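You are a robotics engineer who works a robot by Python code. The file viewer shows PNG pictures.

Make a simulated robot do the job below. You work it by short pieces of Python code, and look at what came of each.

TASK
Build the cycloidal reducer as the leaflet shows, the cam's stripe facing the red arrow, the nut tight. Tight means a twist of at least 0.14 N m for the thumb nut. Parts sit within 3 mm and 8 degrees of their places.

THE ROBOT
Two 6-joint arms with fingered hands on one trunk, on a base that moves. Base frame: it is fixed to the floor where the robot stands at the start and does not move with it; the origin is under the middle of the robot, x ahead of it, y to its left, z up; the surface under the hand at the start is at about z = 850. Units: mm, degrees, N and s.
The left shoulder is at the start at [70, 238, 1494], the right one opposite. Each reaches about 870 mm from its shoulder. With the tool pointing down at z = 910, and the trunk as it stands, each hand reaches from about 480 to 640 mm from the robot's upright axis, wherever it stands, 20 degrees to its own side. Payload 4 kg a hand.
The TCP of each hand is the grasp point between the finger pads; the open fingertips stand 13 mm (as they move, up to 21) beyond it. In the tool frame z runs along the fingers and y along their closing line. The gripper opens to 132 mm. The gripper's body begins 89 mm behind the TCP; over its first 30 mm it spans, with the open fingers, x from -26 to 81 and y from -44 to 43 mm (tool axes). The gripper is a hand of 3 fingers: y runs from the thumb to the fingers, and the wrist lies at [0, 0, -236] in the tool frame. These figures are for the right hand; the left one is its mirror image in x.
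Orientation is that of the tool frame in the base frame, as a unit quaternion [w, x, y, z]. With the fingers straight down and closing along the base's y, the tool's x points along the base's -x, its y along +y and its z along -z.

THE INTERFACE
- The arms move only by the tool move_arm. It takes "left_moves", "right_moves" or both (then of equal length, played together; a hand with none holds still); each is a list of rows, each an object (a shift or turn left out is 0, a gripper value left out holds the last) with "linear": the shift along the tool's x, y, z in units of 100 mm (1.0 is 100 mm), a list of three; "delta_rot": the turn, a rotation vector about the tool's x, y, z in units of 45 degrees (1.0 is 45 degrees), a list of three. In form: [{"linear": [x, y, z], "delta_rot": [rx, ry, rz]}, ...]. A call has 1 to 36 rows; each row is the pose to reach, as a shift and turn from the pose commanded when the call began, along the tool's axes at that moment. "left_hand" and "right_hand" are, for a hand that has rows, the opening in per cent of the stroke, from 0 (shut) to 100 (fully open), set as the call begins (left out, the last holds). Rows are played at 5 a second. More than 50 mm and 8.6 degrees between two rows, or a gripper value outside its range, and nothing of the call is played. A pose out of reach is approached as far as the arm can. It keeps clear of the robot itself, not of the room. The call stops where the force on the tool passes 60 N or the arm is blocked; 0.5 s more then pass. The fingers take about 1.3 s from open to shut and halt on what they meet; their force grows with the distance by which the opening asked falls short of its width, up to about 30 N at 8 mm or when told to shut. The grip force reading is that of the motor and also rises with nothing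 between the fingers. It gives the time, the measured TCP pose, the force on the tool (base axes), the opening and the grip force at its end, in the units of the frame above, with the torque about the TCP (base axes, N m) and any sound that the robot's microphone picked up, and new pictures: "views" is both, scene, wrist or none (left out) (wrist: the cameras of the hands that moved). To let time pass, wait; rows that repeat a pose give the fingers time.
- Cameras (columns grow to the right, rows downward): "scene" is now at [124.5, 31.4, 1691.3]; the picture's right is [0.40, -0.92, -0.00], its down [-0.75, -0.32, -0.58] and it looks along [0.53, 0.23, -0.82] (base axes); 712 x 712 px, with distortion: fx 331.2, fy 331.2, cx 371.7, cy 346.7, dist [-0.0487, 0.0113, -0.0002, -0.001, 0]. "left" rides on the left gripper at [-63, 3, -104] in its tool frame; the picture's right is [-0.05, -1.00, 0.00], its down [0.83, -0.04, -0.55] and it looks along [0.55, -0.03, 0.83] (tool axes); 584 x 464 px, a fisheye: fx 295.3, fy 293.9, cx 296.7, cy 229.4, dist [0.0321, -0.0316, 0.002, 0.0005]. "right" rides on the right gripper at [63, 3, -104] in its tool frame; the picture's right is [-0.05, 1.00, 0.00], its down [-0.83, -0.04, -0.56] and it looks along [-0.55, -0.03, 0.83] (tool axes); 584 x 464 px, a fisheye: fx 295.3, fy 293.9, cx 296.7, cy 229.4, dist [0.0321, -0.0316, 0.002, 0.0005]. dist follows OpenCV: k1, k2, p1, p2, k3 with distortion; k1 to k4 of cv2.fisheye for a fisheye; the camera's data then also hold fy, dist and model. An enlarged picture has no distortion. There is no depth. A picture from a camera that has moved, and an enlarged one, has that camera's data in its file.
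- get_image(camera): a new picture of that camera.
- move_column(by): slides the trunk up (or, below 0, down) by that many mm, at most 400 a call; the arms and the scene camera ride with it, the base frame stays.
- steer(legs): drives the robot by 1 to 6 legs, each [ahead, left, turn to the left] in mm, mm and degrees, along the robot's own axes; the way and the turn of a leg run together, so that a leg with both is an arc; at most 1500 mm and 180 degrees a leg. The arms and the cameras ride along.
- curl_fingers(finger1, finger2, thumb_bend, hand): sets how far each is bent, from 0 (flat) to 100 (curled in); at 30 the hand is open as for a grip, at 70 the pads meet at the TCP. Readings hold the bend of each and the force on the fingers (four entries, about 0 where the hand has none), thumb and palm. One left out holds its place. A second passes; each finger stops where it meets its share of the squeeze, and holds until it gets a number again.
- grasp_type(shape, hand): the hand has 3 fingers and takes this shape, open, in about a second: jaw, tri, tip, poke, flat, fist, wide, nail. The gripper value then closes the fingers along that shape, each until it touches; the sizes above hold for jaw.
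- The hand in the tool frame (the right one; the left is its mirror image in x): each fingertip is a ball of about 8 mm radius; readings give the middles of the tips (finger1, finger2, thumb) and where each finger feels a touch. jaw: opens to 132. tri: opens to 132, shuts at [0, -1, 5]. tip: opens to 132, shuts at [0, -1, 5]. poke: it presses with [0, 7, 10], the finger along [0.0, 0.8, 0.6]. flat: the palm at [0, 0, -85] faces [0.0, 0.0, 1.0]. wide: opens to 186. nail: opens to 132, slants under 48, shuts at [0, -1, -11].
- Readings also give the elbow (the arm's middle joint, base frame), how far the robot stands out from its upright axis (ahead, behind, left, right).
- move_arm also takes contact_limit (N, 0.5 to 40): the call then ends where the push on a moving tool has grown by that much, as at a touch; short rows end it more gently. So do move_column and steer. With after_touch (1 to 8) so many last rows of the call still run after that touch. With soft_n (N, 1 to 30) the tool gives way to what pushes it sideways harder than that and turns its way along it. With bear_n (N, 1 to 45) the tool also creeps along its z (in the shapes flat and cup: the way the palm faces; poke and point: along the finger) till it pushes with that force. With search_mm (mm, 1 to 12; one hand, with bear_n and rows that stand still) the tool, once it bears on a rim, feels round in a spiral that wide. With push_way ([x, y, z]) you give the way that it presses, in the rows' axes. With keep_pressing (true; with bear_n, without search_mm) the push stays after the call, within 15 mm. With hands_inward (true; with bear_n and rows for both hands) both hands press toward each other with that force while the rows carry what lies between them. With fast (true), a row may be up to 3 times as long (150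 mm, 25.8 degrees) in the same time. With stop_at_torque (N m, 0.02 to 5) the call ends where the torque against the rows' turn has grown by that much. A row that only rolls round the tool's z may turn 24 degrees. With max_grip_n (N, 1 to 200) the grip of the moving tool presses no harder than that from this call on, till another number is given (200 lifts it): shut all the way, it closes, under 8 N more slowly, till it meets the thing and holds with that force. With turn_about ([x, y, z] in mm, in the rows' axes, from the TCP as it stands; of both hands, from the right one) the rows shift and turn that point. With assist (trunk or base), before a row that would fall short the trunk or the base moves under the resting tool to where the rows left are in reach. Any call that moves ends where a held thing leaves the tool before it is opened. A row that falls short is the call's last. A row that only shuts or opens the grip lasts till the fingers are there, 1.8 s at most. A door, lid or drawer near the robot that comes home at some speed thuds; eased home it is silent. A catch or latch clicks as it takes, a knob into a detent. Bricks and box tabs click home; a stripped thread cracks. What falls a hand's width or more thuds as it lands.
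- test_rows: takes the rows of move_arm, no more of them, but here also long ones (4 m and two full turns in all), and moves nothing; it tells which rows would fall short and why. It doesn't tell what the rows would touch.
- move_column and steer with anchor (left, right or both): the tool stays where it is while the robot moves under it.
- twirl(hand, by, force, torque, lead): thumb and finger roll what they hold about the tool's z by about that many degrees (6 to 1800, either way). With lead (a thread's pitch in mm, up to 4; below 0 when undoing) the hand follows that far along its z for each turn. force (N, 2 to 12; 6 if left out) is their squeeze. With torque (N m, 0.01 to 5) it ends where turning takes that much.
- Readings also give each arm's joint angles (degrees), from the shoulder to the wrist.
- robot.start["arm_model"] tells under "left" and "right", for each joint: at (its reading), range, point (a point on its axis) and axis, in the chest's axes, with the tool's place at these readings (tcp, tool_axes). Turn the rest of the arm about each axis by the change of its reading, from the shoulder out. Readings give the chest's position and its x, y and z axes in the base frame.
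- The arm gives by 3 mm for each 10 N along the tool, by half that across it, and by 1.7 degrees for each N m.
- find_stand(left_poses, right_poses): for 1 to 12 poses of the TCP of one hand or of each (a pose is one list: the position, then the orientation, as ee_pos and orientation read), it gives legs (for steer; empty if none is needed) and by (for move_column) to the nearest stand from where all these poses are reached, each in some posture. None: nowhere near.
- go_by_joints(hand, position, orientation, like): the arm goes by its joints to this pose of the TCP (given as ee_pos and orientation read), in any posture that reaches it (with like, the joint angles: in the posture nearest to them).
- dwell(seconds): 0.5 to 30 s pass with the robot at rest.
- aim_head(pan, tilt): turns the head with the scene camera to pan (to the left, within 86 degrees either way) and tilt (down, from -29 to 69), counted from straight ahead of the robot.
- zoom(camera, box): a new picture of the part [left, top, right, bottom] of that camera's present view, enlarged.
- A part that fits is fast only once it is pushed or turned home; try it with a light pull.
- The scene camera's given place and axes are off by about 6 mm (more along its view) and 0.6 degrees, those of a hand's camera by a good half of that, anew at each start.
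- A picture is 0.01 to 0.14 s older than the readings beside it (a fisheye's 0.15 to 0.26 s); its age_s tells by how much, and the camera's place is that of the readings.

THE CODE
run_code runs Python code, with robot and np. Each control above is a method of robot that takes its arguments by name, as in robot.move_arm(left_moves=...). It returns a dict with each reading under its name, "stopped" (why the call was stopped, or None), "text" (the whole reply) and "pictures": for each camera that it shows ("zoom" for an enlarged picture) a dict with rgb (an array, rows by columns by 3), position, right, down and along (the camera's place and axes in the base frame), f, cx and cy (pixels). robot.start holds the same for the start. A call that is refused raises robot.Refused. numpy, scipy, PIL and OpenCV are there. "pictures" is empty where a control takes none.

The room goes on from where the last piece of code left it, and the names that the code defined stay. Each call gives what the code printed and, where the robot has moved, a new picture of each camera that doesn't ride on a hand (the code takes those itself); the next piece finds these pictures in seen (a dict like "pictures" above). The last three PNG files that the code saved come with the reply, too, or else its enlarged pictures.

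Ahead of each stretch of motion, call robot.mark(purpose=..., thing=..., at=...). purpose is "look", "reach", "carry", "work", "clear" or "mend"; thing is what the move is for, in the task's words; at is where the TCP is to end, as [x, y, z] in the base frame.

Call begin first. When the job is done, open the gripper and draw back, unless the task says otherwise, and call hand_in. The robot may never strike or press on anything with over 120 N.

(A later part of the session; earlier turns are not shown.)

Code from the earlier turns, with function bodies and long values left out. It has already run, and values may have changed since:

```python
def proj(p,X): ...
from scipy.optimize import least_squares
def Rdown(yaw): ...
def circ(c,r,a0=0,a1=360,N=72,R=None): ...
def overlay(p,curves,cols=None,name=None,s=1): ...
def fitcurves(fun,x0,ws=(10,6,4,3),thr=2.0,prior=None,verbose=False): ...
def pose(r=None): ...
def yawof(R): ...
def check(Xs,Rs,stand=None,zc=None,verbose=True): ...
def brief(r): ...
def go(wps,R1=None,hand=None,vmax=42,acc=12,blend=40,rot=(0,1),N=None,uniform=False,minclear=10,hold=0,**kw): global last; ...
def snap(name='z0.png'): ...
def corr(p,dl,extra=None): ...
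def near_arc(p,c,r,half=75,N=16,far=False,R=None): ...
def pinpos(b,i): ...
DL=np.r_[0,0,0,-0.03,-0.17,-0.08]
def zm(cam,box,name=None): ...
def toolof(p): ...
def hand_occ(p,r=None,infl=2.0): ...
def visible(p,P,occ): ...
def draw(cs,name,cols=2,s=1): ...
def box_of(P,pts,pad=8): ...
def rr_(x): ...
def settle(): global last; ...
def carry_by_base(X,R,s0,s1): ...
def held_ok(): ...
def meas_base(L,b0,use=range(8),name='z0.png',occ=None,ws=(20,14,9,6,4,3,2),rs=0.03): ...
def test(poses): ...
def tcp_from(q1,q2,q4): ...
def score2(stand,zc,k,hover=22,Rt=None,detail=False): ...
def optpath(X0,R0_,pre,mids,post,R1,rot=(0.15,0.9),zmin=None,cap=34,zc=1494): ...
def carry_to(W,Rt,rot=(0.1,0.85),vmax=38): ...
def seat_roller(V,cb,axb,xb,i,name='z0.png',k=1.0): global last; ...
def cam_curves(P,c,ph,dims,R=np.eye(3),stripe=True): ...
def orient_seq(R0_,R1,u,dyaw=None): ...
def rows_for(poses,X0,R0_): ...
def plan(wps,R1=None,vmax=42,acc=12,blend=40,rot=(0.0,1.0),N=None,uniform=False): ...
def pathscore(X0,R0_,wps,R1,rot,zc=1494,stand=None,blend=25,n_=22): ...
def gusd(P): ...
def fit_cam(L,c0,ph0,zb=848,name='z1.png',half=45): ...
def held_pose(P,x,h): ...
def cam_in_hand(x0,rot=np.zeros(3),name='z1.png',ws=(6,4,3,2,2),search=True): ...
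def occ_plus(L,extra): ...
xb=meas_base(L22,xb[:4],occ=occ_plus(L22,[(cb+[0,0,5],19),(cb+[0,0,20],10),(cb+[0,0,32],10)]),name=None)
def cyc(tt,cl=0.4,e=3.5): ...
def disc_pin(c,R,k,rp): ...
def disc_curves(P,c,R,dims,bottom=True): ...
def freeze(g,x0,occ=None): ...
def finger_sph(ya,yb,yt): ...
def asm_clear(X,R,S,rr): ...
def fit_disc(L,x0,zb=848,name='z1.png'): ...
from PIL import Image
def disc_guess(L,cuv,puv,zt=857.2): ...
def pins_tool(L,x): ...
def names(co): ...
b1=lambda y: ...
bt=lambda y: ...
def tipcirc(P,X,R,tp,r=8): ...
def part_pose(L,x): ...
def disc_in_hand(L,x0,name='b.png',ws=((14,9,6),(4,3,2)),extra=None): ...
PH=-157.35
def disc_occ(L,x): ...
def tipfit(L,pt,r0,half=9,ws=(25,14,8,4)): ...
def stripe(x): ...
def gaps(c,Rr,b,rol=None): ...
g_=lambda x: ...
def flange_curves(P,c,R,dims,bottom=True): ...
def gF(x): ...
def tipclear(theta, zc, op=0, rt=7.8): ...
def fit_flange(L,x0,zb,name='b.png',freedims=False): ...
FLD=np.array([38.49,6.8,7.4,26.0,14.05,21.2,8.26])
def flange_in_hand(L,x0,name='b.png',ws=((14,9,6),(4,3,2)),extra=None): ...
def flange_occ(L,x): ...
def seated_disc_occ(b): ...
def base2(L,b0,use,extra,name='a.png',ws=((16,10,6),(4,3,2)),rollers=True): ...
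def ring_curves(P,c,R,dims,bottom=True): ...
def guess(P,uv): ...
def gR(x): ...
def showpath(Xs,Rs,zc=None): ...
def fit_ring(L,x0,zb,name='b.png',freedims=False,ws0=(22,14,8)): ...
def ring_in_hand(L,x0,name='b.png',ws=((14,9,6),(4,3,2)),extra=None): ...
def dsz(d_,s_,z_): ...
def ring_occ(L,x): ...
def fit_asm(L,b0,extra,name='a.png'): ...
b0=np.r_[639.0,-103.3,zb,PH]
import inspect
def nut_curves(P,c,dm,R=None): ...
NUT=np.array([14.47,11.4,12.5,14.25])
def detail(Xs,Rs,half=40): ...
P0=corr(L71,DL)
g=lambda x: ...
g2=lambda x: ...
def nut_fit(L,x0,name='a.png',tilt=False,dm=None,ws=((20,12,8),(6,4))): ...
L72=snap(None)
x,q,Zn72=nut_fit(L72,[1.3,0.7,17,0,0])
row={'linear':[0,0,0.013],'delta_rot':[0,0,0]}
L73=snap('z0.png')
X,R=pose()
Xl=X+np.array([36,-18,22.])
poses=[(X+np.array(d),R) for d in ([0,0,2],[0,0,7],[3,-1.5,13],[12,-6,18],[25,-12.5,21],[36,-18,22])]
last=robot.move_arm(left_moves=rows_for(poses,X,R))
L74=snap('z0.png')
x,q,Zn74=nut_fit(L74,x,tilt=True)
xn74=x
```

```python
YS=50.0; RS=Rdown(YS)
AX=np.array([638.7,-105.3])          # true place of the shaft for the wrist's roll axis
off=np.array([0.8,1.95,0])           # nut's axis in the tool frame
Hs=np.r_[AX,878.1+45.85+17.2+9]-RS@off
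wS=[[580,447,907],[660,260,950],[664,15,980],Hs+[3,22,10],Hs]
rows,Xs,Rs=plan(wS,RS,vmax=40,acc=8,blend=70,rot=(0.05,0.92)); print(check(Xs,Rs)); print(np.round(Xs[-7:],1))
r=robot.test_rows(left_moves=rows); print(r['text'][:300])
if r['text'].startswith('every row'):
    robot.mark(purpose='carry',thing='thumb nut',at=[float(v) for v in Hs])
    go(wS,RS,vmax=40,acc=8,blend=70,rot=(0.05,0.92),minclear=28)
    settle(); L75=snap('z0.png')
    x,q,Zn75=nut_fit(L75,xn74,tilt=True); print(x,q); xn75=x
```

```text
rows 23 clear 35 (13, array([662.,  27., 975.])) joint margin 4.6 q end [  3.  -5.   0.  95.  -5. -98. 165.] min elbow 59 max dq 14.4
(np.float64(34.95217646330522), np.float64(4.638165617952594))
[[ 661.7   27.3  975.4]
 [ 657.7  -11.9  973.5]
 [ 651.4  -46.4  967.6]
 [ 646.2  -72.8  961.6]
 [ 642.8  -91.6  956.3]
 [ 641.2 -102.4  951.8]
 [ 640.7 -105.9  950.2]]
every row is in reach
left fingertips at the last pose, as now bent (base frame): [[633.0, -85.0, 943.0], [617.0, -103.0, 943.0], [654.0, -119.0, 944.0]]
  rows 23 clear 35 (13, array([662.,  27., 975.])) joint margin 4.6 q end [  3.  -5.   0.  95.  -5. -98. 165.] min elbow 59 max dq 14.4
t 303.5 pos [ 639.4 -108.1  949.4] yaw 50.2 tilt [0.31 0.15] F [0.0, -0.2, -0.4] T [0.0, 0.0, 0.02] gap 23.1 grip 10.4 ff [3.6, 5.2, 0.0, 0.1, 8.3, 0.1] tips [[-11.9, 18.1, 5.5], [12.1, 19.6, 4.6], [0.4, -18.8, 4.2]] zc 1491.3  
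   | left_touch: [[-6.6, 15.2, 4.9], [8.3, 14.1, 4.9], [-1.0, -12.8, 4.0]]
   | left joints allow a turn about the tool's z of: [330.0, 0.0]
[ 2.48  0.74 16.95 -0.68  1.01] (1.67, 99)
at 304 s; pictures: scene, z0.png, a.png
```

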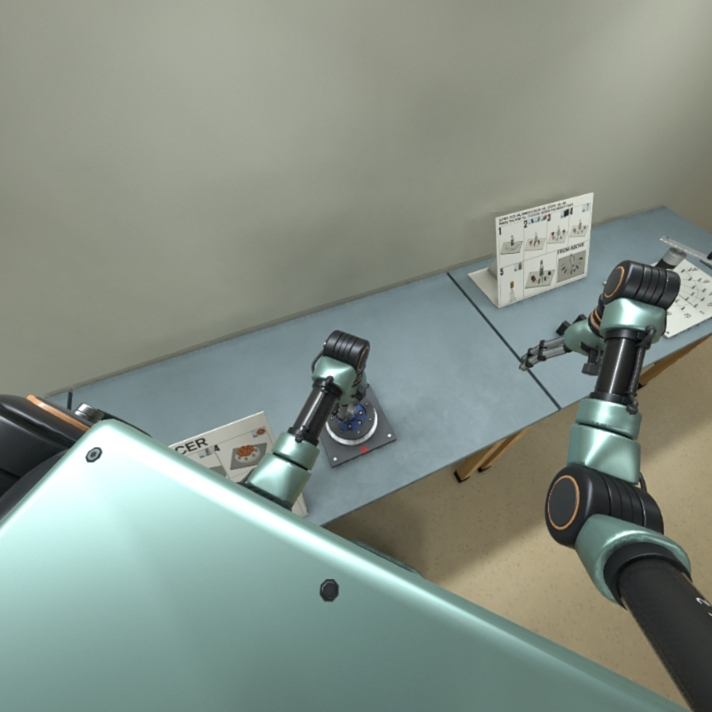

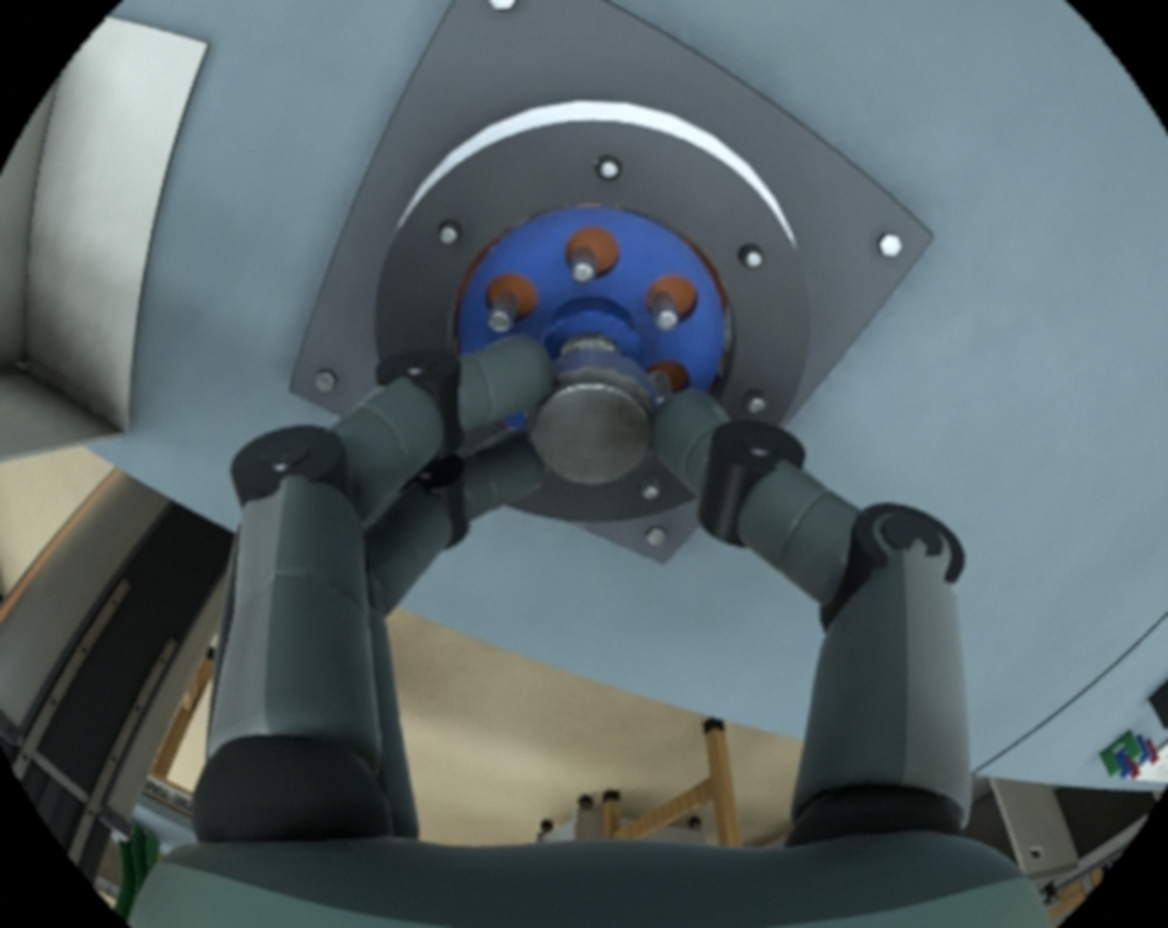

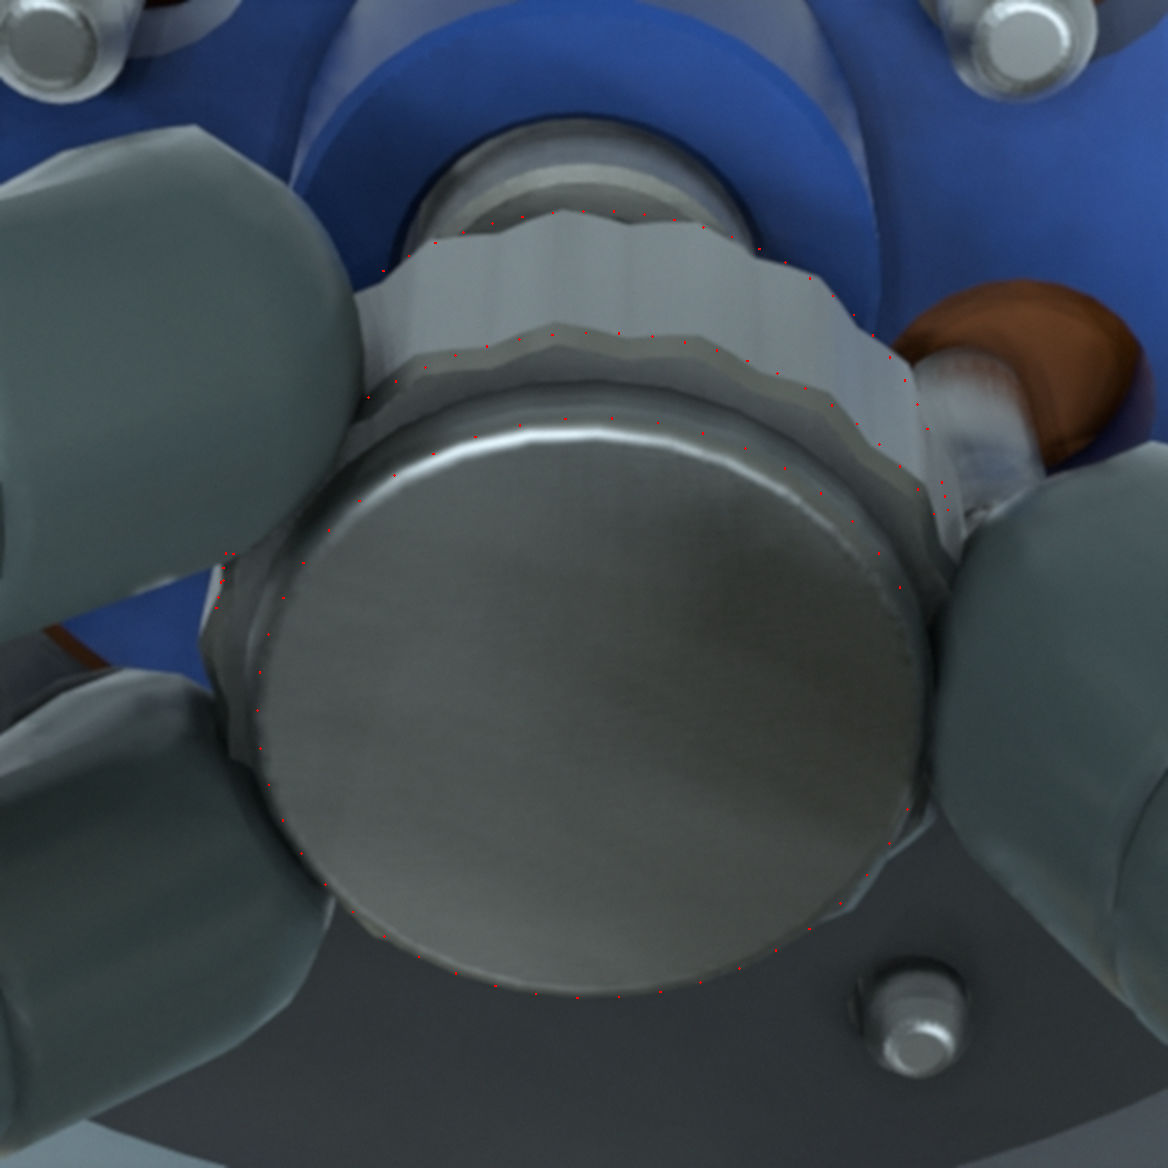

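```python
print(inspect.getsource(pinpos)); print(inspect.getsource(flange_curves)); print(FLD)
def pins_fit(L,b0,use,name='a.png'):
    P0=corr(L,DL); Zs={}
    for i in use:
        uv=proj(P0,pinpos(b0,i)+[0,0,27]); Zs[i]=corr(zm('left',[uv[0]-49,uv[1]-49,uv[0]+49,uv[1]+49]),DL)
    def g(x):
        cs=[]
        for i in use:
            P=Zs[i]; c=pinpos(x,i)
            cs+=[(P,circ(c+[0,0,28.13],x[4],N=16)),(P,circ(c+[0,0,24.3],x[5],N=24))]
        return cs
    x=np.r_[b0[:4],1.5,4.0]
    x,q=fitcurves(g,x,ws=(14,9,6,4),thr=1.0,prior=lambda x:[(x[4]-1.5)*3,(x[5]-4)*1])
    if name: draw(g(x),name,len(use))
    return x,q,Zs
P0=corr(L75,DL)
b0=np.array([637.9,-107.5,878.1,PH])
try:
    print([np.round(proj(P0,pinpos(b0,i)+[0,0,28.1])*2) for i in range(7)])
except Exception as e: print(e)
```

```text
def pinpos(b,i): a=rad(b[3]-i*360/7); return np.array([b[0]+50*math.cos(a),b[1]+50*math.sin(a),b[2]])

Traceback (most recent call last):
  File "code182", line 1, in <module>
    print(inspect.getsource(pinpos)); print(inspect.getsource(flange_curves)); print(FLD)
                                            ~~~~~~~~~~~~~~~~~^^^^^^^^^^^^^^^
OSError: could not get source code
at 304 s; pictures: none, as the robot has not moved
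```

```python
def pins_fit(L,b0,use,name='a.png'):
    P0=corr(L,DL); Zs={}
    for i in use:
        uv=proj(P0,pinpos(b0,i)+[0,0,27]); Zs[i]=corr(zm('left',[uv[0]-49,uv[1]-49,uv[0]+49,uv[1]+49]),DL)
    def g(x):
        cs=[]
        for i in use:
            P=Zs[i]; c=pinpos(x,i)
            cs+=[(P,circ(c+[0,0,28.13],x[4],N=16)),(P,near_arc(P,c+[0,0,24.3],x[5],100,16))]
        return cs
    x=np.r_[b0[:4],1.5,4.0]
    x,q=fitcurves(g,x,ws=(12,9,6,4),thr=1.0,prior=lambda x:[(x[4]-1.5)*3,(x[5]-4)*1])
    if name:
        ims=[]
        for i in use:
            P=Zs[i]; cs=[c[1] for c in g(x) if c[0] is P]; im=np.array(overlay(P,cs,s=2)); uv=proj(P,pinpos(x,i)+[0,0,26.5])*2
            ims.append(im[int(uv[1])-170:int(uv[1])+170,int(uv[0])-170:int(uv[0])+170])
        Image.fromarray(np.hstack(ims)).save(name)
    return x,q,Zs
from PIL import Image
P0=corr(L75,DL)
b0=np.array([637.9,-107.5,878.1,PH])
print([np.round(proj(P0,pinpos(b0,i)+[0,0,28.1])*2) for i in range(7)])
obs={ }
pts=np.array([(449,234),(609,170),(753,259),(757,404),(650,492)])/2
uvp=np.array([proj(P0,pinpos(b0,i)+[0,0,28.1]) for i in range(7)])
use=[int(np.argmin(np.linalg.norm(uvp-p,axis=1))) for p in pts]; print(use)
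so=least_squares(lambda x:np.concatenate([proj(P0,pinpos(x,i)+[0,0,28.1])-p for i,p in zip(use,pts)]),b0); print(so.x,np.round(so.fun,1))
xb,q,Zs=pins_fit(L75,so.x,use); print(xb,q)
```

```text
[array([508., 488.]), array([415., 386.]), array([444., 241.]), array([604., 175.]), array([750., 265.]), array([753., 410.]), array([647., 497.])]
[2, 3, 4, 5, 6]
[ 639.61 -107.1   876.84 -157.44] [-0.1  0.3  0.1 -0.3  0.1  0.1 -0.2  0.1 -0.  -0.3]
Traceback (most recent call last):
  File "code183", line 29, in <module>
    xb,q,Zs=pins_fit(L75,so.x,use); print(xb,q)
            ~~~~~~~~^^^^^^^^^^^^^^
  File "code183", line 17, in pins_fit
    ims.append(im[int(uv[1])-170:int(uv[1])+170,int(uv[0])-170:int(uv[0])+170])
               ~~^^^^^^^^^^^^^^^^^^^^^^^^^^^^^^^^^^^^^^^^^^^^^^^^^^^^^^^^^^^^^
IndexError: too many indices for array: array is 0-dimensional, but 2 were indexed
at 304 s; pictures: 798_zoom.png, 799_zoom.png, 800_zoom.png
```

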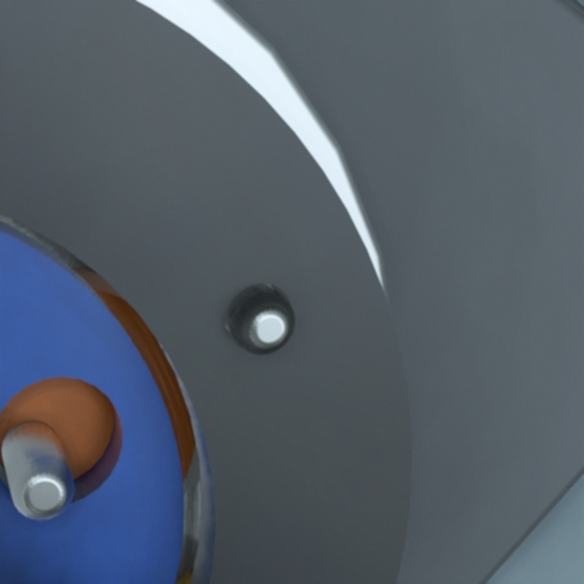

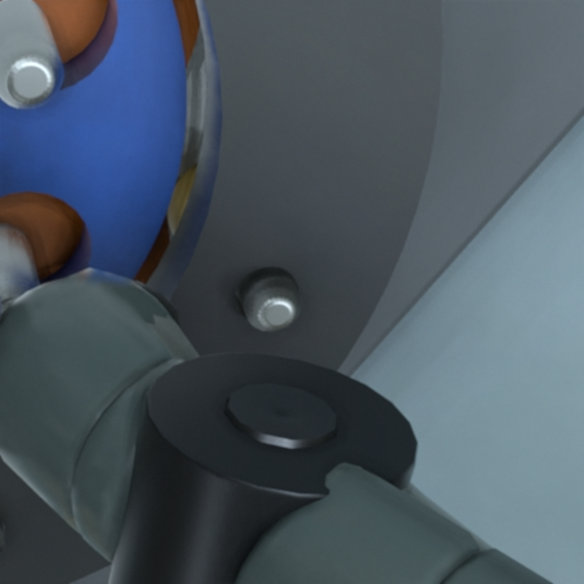

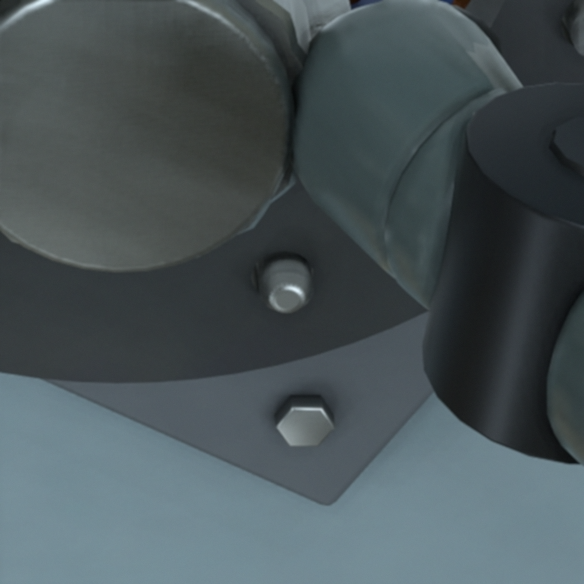

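```python
def crop_over(P,cs,uv,h=110,s=3):
    im=Image.fromarray(np.asarray(P['rgb']).astype(np.uint8)).crop((int(uv[0])-h//2,int(uv[1])-h//2,int(uv[0])+h//2,int(uv[1])+h//2)).resize((h*s,h*s),Image.BICUBIC); a=np.array(im)
    for cv in cs:
        for u,v in np.atleast_2d(proj(P,cv)):
            i,j=int((v+0.5-(int(uv[1])-h//2))*s),int((u+0.5-(int(uv[0])-h//2))*s)
            if 1<=i<h*s-1 and 1<=j<h*s-1: a[i-1:i+1,j-1:j+1]=[255,0,0]
    return a
def pins_fit(L,b0,use,name='a.png'):
    P0=corr(L,DL); Zs={}
    for i in use:
        uv=proj(P0,pinpos(b0,i)+[0,0,27]); Zs[i]=corr(zm('left',[uv[0]-49,uv[1]-49,uv[0]+49,uv[1]+49]),DL)
    def g(x):
        cs=[]
        for i in use:
            P=Zs[i]; c=pinpos(x,i)
            cs+=[(P,circ(c+[0,0,28.13],x[4],N=16)),(P,near_arc(P,c+[0,0,24.3],x[5],100,16))]
        return cs
    x=np.r_[b0[:4],1.5,4.0]
    x,q=fitcurves(g,x,ws=(12,9,6,4),thr=1.0,prior=lambda x:[(x[4]-1.5)*3,(x[5]-4)*1])
    if name: Image.fromarray(np.hstack([crop_over(Zs[i],[c[1] for c in g(x) if c[0] is Zs[i]],proj(Zs[i],pinpos(x,i)+[0,0,26.5])) for i in use])).save(name)
    return x,q,Zs
xb,q,Zs=pins_fit(L75,so.x,use); print(xb,q)
Xc,Rc=toolof(L75); print('TCP',Xc,yawof(Rc),np.degrees(Rc[:2,2]))
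uv=proj(P0,np.r_[xb[:2],xb[2]+33]); Zh=zm('left',[uv[0]-49,uv[1]-49,uv[0]+49,uv[1]+49]); P=corr(Zh,DL)
gh=lambda x:[(P,near_arc(P,np.r_[x[:2],xb[2]+35.5],8.0,45,14)),(P,near_arc(P,np.r_[x[:2],xb[2]+31.5],8.3,65,18)),(P,near_arc(P,np.r_[x[:2],xb[2]+31.0],14,80,24))]
xh,q=fitcurves(gh,xb[:2],ws=(8,5,4),thr=0.8); print('hub',xh,q); draw(gh(xb[:2])+[(P,circ(np.r_[xb[:2],xb[2]+45.85],3,N=24))],'b.png',1,2)
for nm,c in (('pins',xb),('hub',np.r_[xh,xb[2]])): print(nm,'shaft tip in tool',Rc.T@(np.r_[c[:2],c[2]+45.85]-Xc))
```

```text
[ 639.65 -106.93  877.76 -157.39    1.61    3.26] (1.23, 162)
TCP [ 641.26 -106.73  949.41] 49.93271928122264 [0.03 0.08]
hub [ 639.09 -107.16] (0.74, 56)
pins shaft tip in tool [ 1.23  1.08 25.81]
hub shaft tip in tool [ 1.76  1.37 25.81]
at 304 s; pictures: a.png, b.png
```

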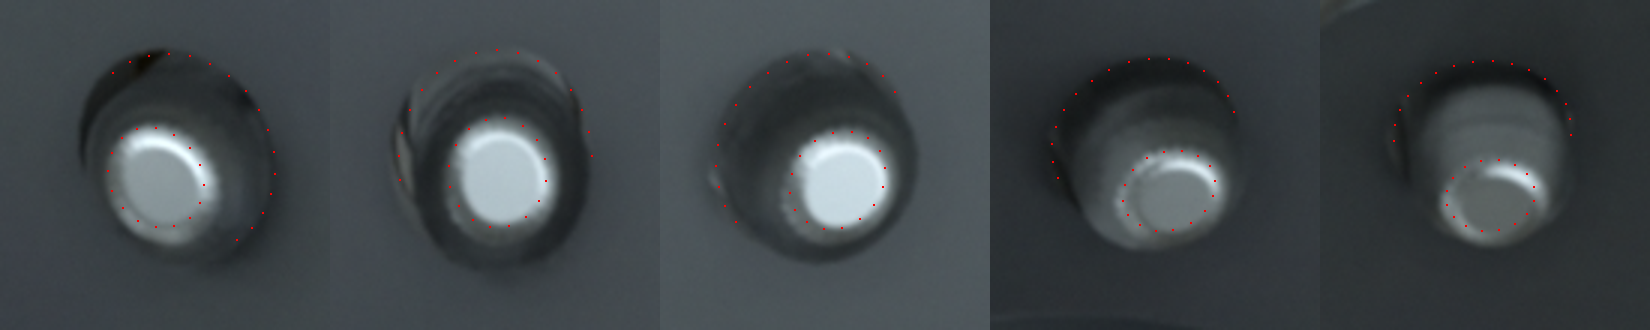

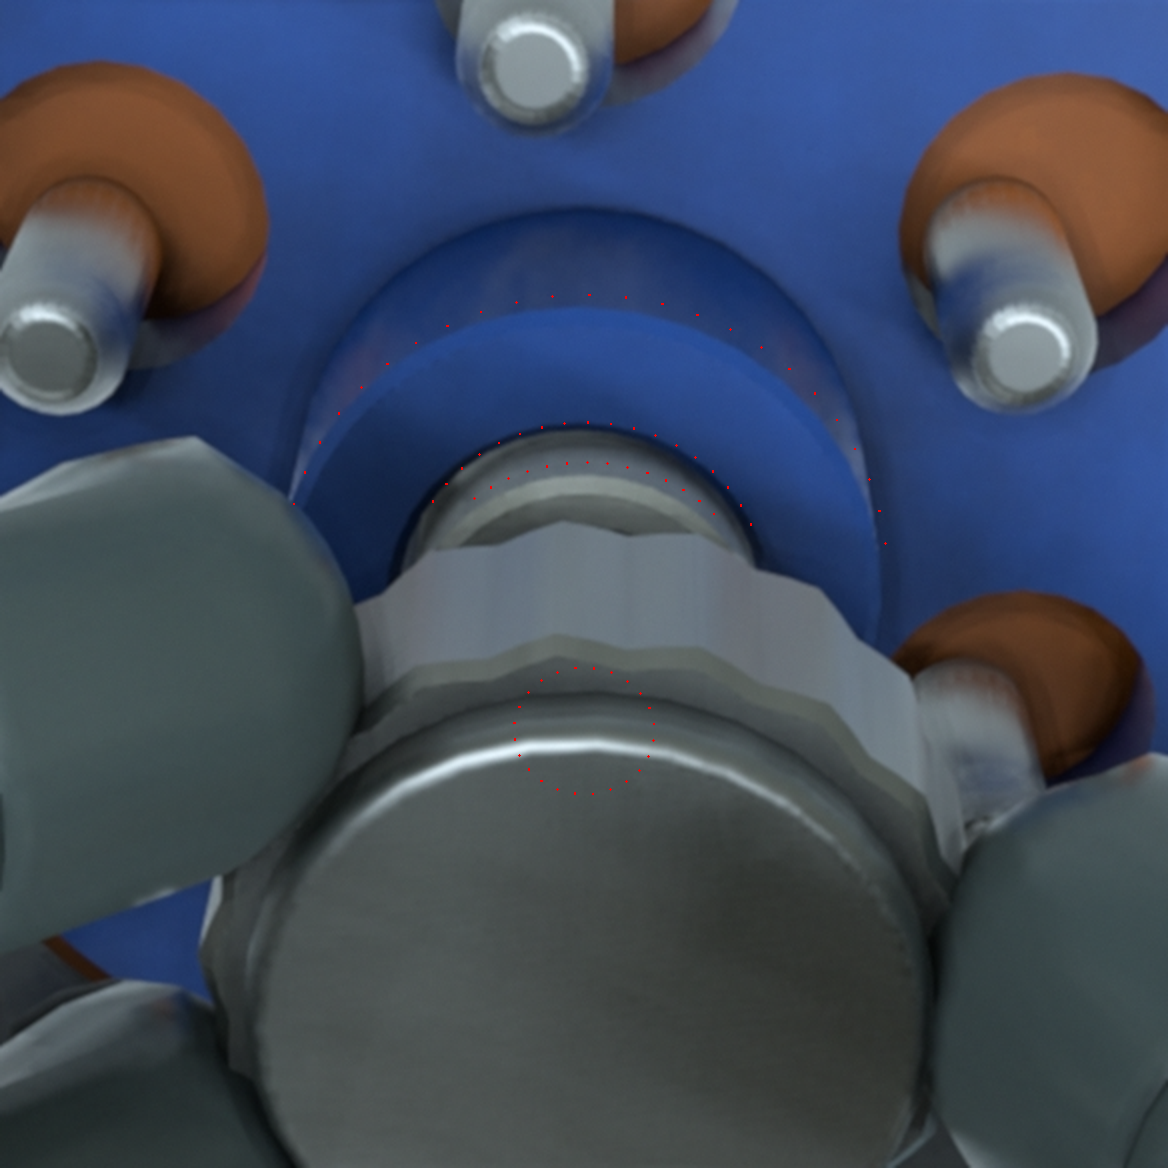

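```python
Xc,Rc=toolof(L75)
dxy=np.array([-0.9,0.45])
zs=[2,4.5,6.5,7.8,8.8,9.6,10.4,11.2,12,12.8,13.6,14.4,15.2]
rows=[{'linear':[float(dxy[0]*min(1,(i+1)/2)/100),float(dxy[1]*min(1,(i+1)/2)/100),z/100],'delta_rot':[0,0,0]} for i,z in enumerate(zs)]
robot.mark(purpose='carry',thing='thumb nut',at=[float(v) for v in Xc+Rc@np.r_[dxy,11.5]])
last=robot.move_arm(left_moves=rows,contact_limit=2.0); brief(last)
L76=snap('z0.png')
x,q,Zn76=nut_fit(L76,xn75,tilt=True,name='b.png'); print('nut in tool',x,q); xn76=x
xb2,q,Zs=pins_fit(L76,xb[:4],[2,3,4,5,6]); print(xb2,q)
Xc,Rc=toolof(L76); print('shaft tip in tool',Rc.T@(np.r_[xb2[:2],xb2[2]+45.85]-Xc))
```

```text
t 306.7 pos [ 640.3 -107.6  935.7] yaw 49.9 tilt [0.01 0.26] F [-0.2, 1.0, -1.7] T [0.01, 0.0, 0.04] gap 23.1 grip 9.9 ff [3.9, 5.3, 0.1, 0.0, 8.2, 0.0] tips [[-11.9, 18.1, 5.5], [12.1, 18.2, 4.6], [0.4, -18.8, 4.2]] zc 1491.3 STOP stopped in row 11 (left hand): the force on the tool changed by as much as was asked; the commanded pose now lies on the row's line, as far along as the tool got
   | left_touch: [[-6.7, 13.6, 5.5], [8.6, 14.0, 5.0], [0.2, -13.3, 3.8]]
   | left joints allow a turn about the tool's z of: [330.0, 0.0]
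   | stopped in row 11 (left hand): the force on the tool changed by as much as was asked; the commanded pose now lies on the row's line, as far along as the tool got
nut in tool [ 2.45  0.47 17.21 -0.77  1.59] (1.58, 96)
[ 639.93 -107.33  878.34 -157.55    1.52    3.32] (1.42, 146)
shaft tip in tool [ 2.22  0.65 12.14]
at 307 s; pictures: scene, z0.png, b.png, a.png
```

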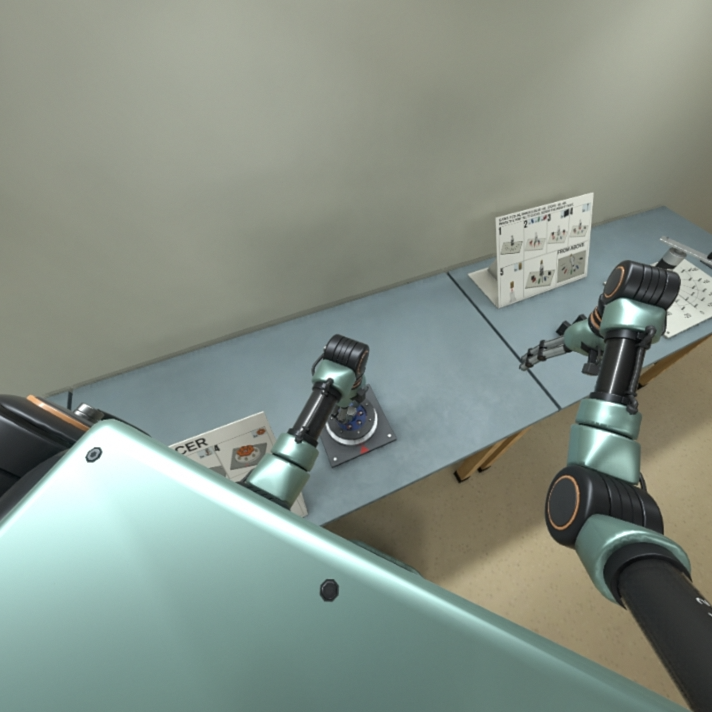

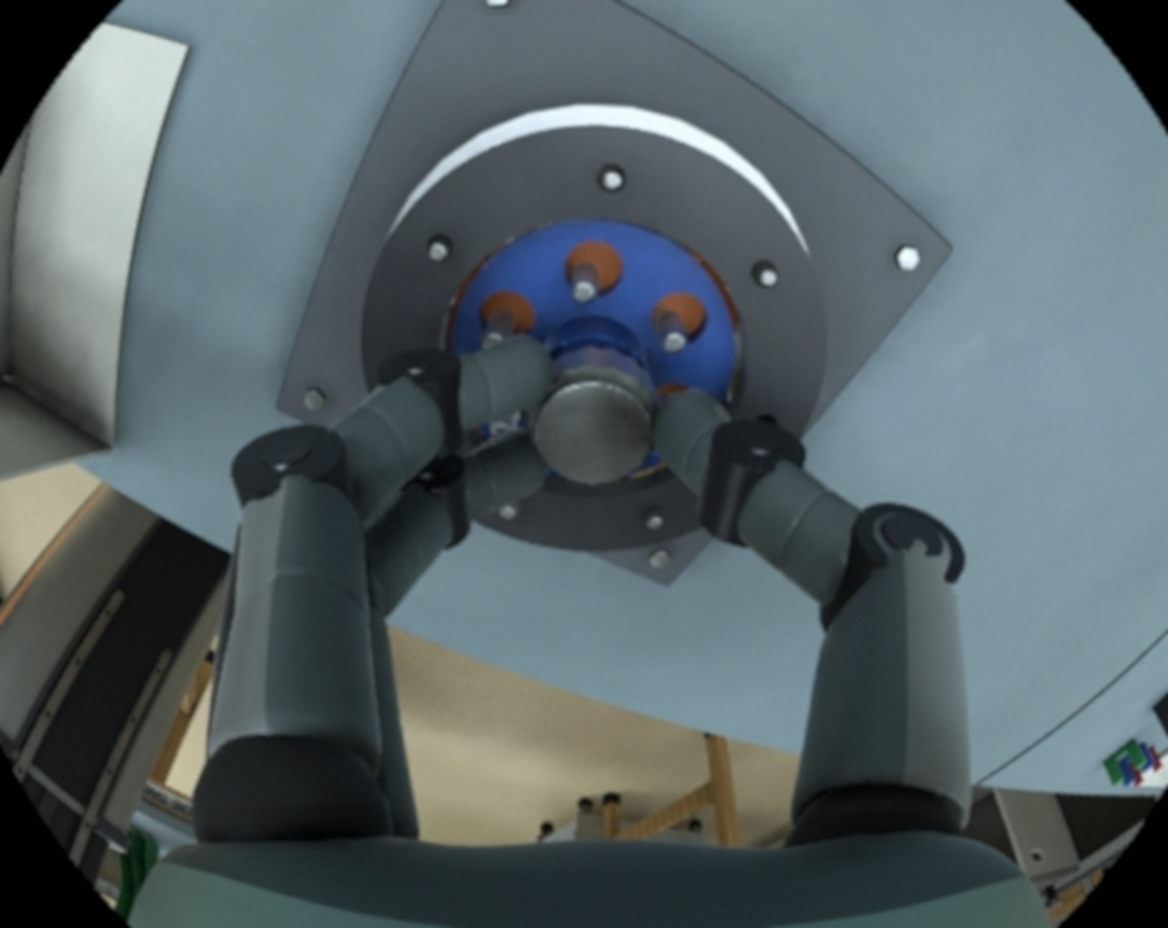

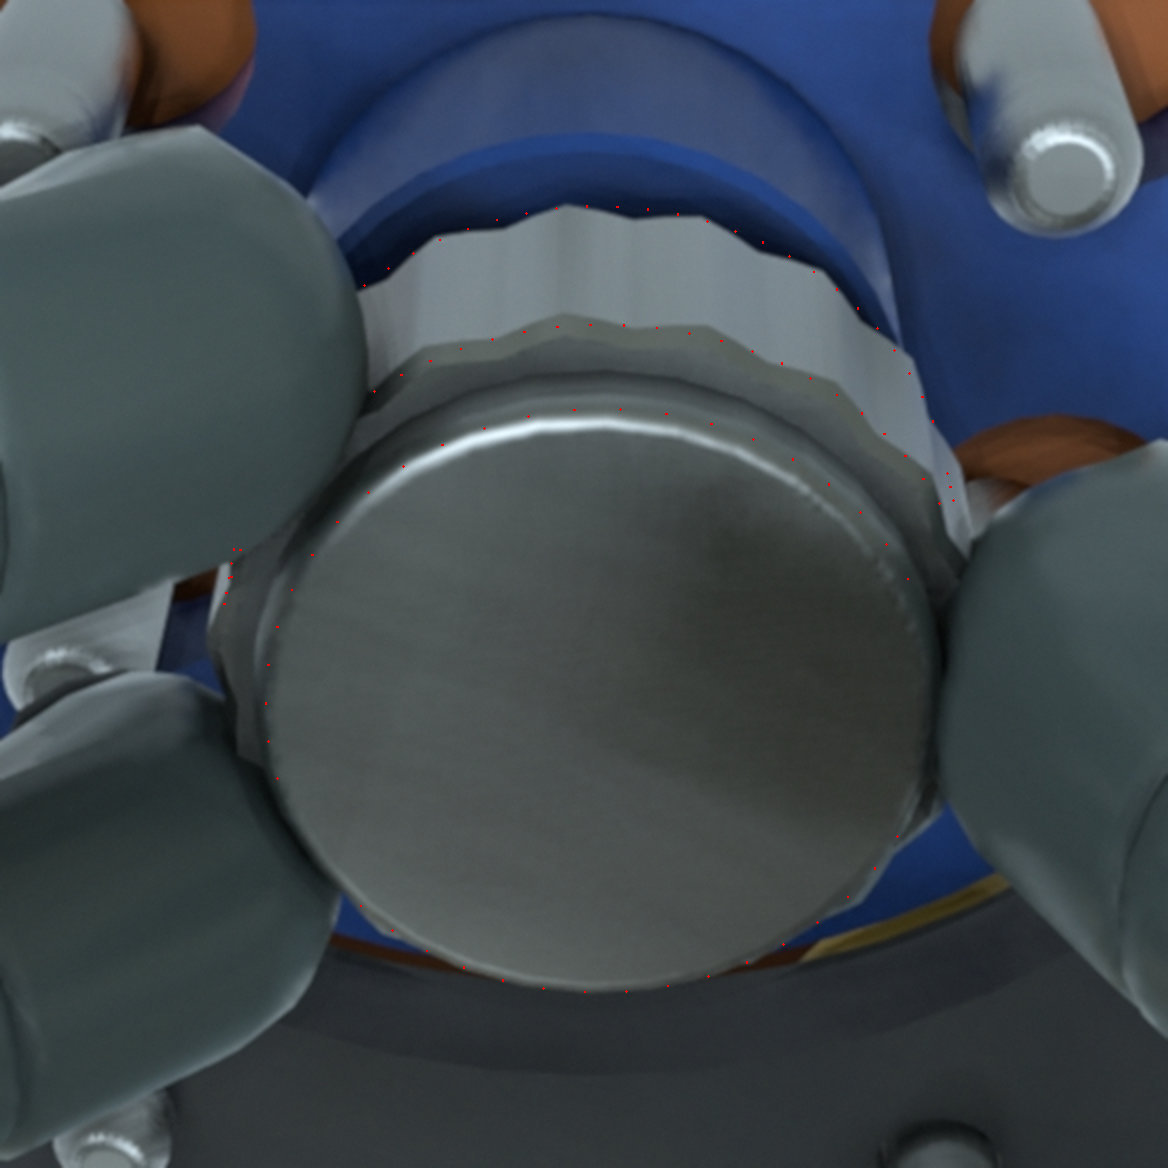

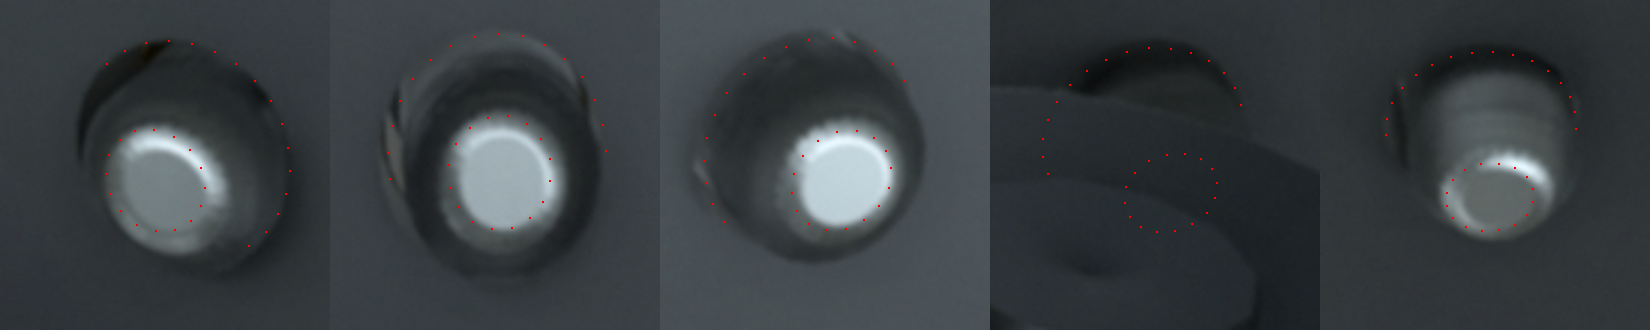

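```python
def roll_rows(total,step=22,first=(8,15),lastk=(12,6),dz=0.0,dxy=(0,0)):
    sg=np.sign(total); a=abs(total); mid=a-sum(first)-sum(lastk); k=max(0,int(np.ceil(mid/step)))
    st_=list(first)+[mid/k]*k+list(lastk); A=np.cumsum(st_)
    return [{'linear':[float(dxy[0]*v/a/100),float(dxy[1]*v/a/100),float(dz*v/a/100)],'delta_rot':[0,0,float(sg*v/45)]} for v in A]
X,R=pose(); z_start=toolof(L76)[0][2]
rows=roll_rows(328,step=20,first=(6,10,15))
print(len(rows), robot.test_rows(left_moves=rows)['text'][:200])
robot.mark(purpose='work',thing='thumb nut',at=[float(v) for v in X-[0,0,1.1]])
try:
    last=robot.move_arm(left_moves=rows,turn_about=[0.4,1.85,12.0],bear_n=2.5,stop_at_torque=0.1); brief(last); print(last['left_joint angles'])
    L77=snap('z0.png')
    x,q,Zn77=nut_fit(L77,xn76,tilt=True,name='b.png'); print('nut in tool',x,q); xn77=x; print(toolof(L77)[0])
except robot.Refused as e: print('refused',e)
```

```text
19 every row is in reach
left fingertips at the last pose, as now bent (base frame): [[623.0, -91.0, 931.0], [620.0, -115.0, 931.0], [659.0, -108.0, 932.0]]
t 311.5 pos [ 640.5 -107.2  934.8] yaw 81.6 tilt [-0.06  0.25] F [1.7, 0.5, 1.7] T [-0.01, 0.05, 0.03] gap 22.8 grip 9.8 ff [3.9, 5.5, 0.0, 0.1, 9.2, 0.1] tips [[-11.9, 18.1, 5.5], [12.1, 18.2, 4.6], [0.4, -18.8, 4.2]] zc 1491.3  
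   | left_touch: [[-8.0, 14.2, 5.2], [9.0, 14.5, 5.0], [-1.3, -13.2, 3.8]]
   | left joints allow a turn about the tool's z of: [0.0, -330.0]
[2.3, -4.0, 0.0, 92.9, -4.2, -95.2, -163.6]
nut in tool [ 2.69  0.65 16.61  1.28  0.85] (1.11, 89)
[ 641.78 -104.6   934.09]
at 311 s; pictures: scene, z0.png, b.png
```

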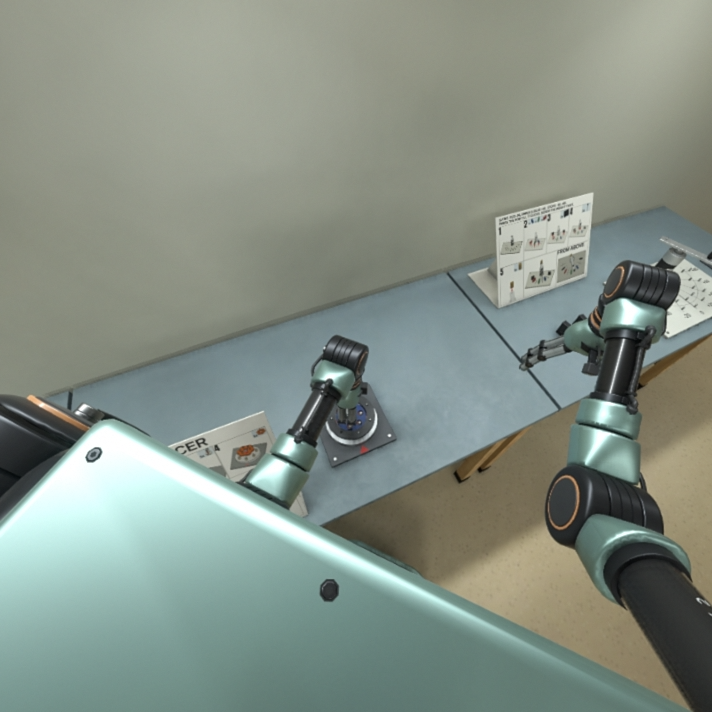

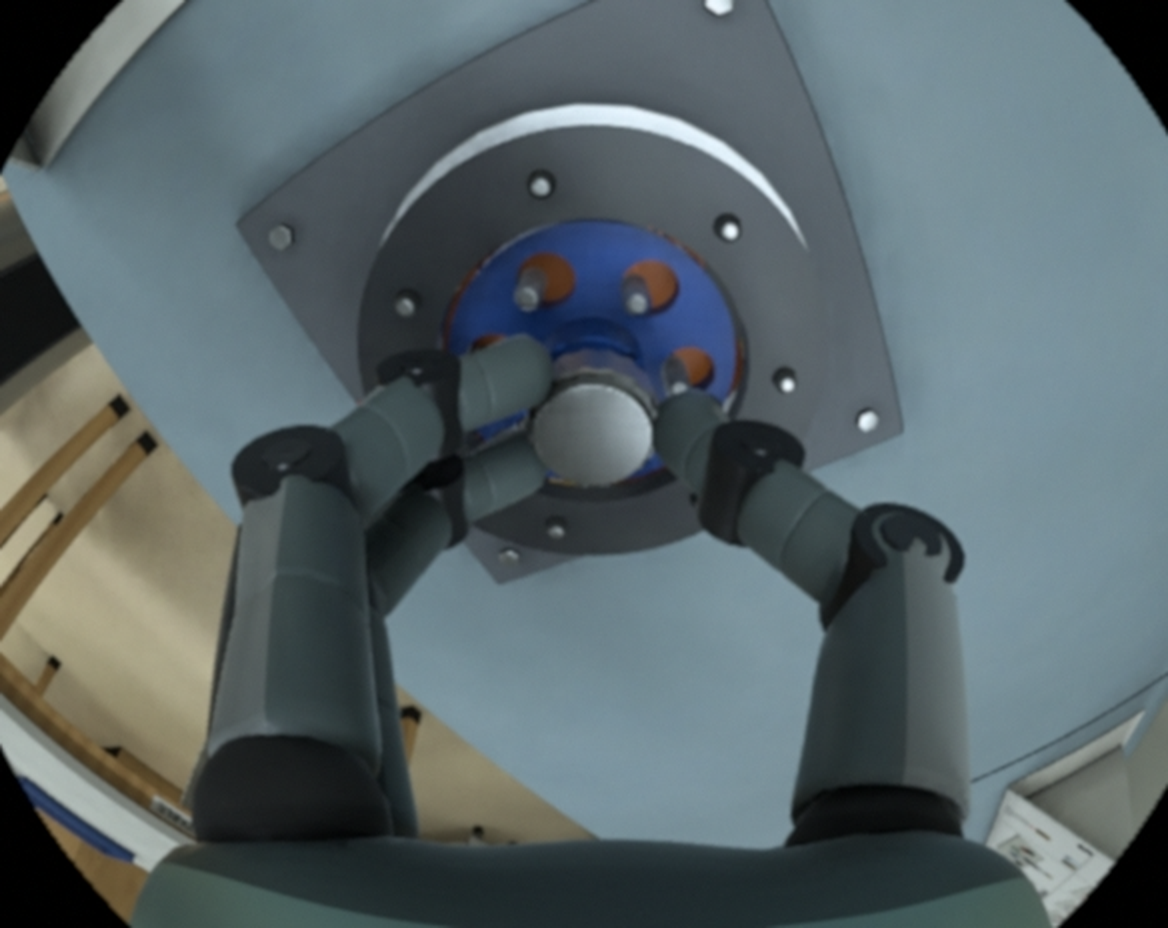

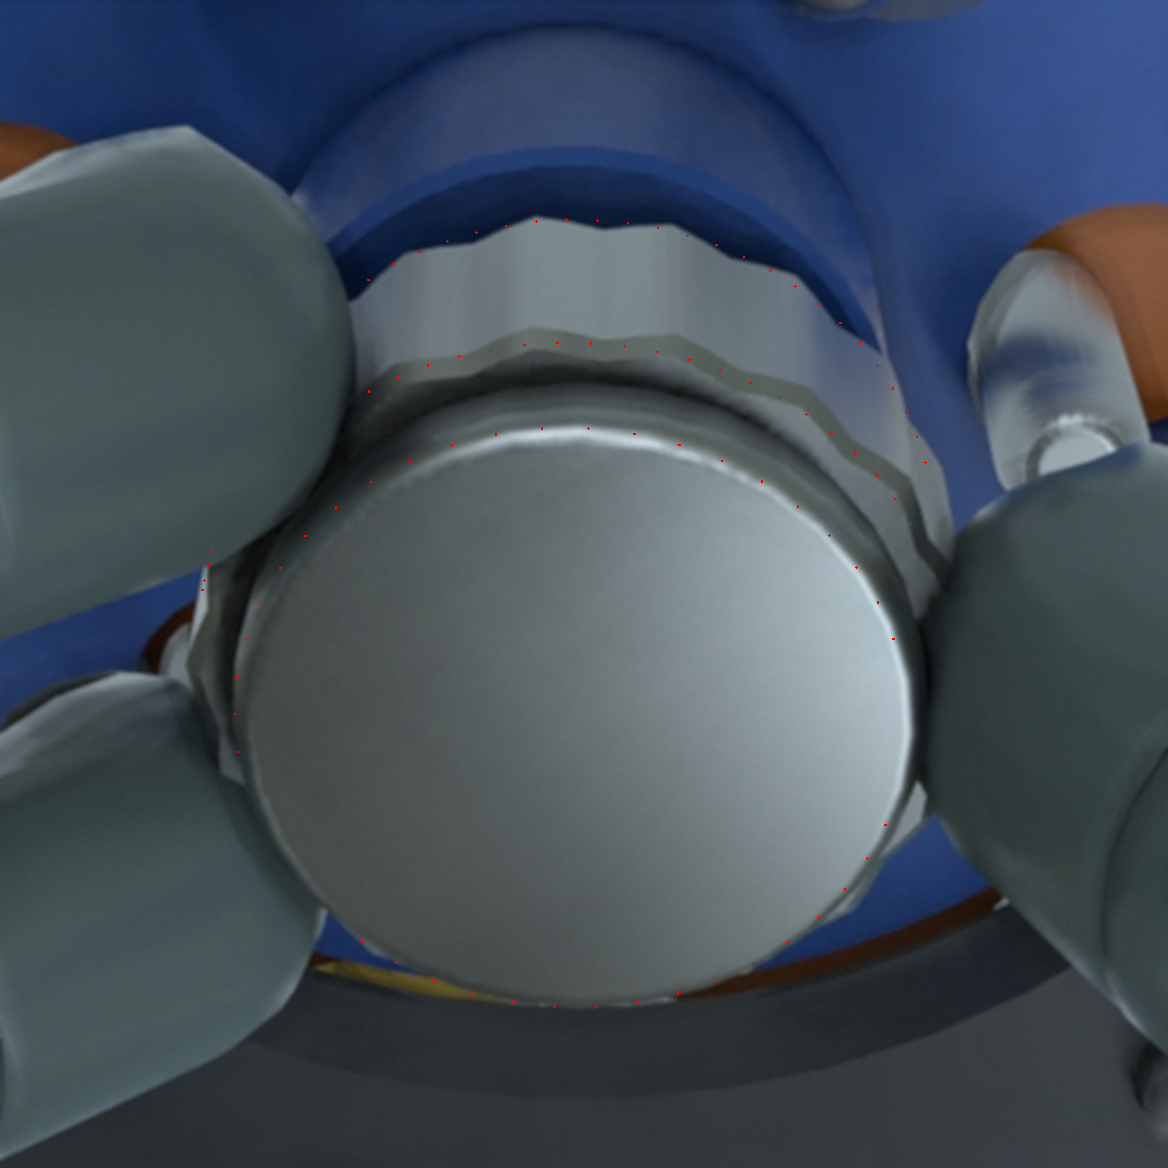

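```python
def nut_state(L,xn0,b0=None,name='b.png'):
    P0=corr(L,DL); Xc,Rc=toolof(L)
    xn,q,Z=nut_fit(L,np.r_[xn0[:3],0,0],tilt=False,name=name)
    c=Xc+Rc@xn[:3]
    b=np.r_[c[:2],878.1,PH] if b0 is None else b0
    oc=hand_occ(L,infl=2.5); occ=(np.vstack([oc[0],c+[0,0,7]]),np.r_[oc[1],17])
    use=[i for i in range(7) if visible(P0,circ(pinpos(b,i)+[0,0,26],3.5,N=8),occ).all()]
    best=None
    for dz in (0,-1.2,1.2):
        xb,qb,_=pins_fit(L,b+[0,0,dz,0],use,name=None)
        if best is None or qb[0]<best[1][0]: best=(xb,qb)
    xb,qb=best
    print('nut in tool',xn[:3],q,'| pins',use,xb,qb,'| nut bottom over boss %.2f'%(c[2]-xb[2]),'off axis',c[:2]-xb[:2])
    return xn,xb
xn77,xb77=nut_state(L77,xn77)
X,R=pose()
rows=[{'linear':[0,0,0],'delta_rot':[0,0,0]}]+roll_rows(-328,step=23.5,first=(8,16),lastk=(16,8,3))
for k,dz in ((-2,1.2),(-1,2.0)): rows[k]['linear'][2]=dz/100
print(len(rows))
robot.mark(purpose='work',thing='thumb nut',at=[float(v) for v in X-[0,0,2]])
last=robot.move_arm(left_moves=rows,left_hand=27,turn_about=[0.4,1.85,12.0]); brief(last); print(last['left_joint angles'])
L78=snap('z0.png')
xn78,xb78=nut_state(L78,xn77-[0,0,2,0,0])
```

```text
nut in tool [ 2.3   0.92 16.13] (1.63, 95) | pins [1, 2, 3, 4, 6] [ 640.7  -106.75  878.06 -158.59    1.34    3.03] (1.12, 152) | nut bottom over boss 39.90 off axis [-0.16  0.03]
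18
t 317.0 pos [ 639.5 -106.7  931.1] yaw 49.9 tilt [-0.2   0.16] F [-0.4, 0.2, 0.3] T [-0.02, 0.01, -0.02] gap 35.9 grip 0.0 ff [0.0, 0.0, 0.0, 0.0, 0.0, 0.1] tips [[-12.1, 25.4, 5.0], [11.5, 25.2, 5.1], [-0.3, -27.0, 4.2]] zc 1491.3  
   | left joints allow a turn about the tool's z of: [330.0, 0.0]
[2.3, -4.1, 0.0, 92.4, -4.2, -94.7, 164.7]
nut in tool [ 1.44 -0.3  12.74] (2.33, 130) | pins [0, 2, 3, 4, 6] [ 639.07 -106.28  877.32 -157.47    1.64    3.24] (1.29, 162) | nut bottom over boss 40.48 off axis [0.29 0.13]
at 317 s; pictures: scene, z0.png, b.png
```

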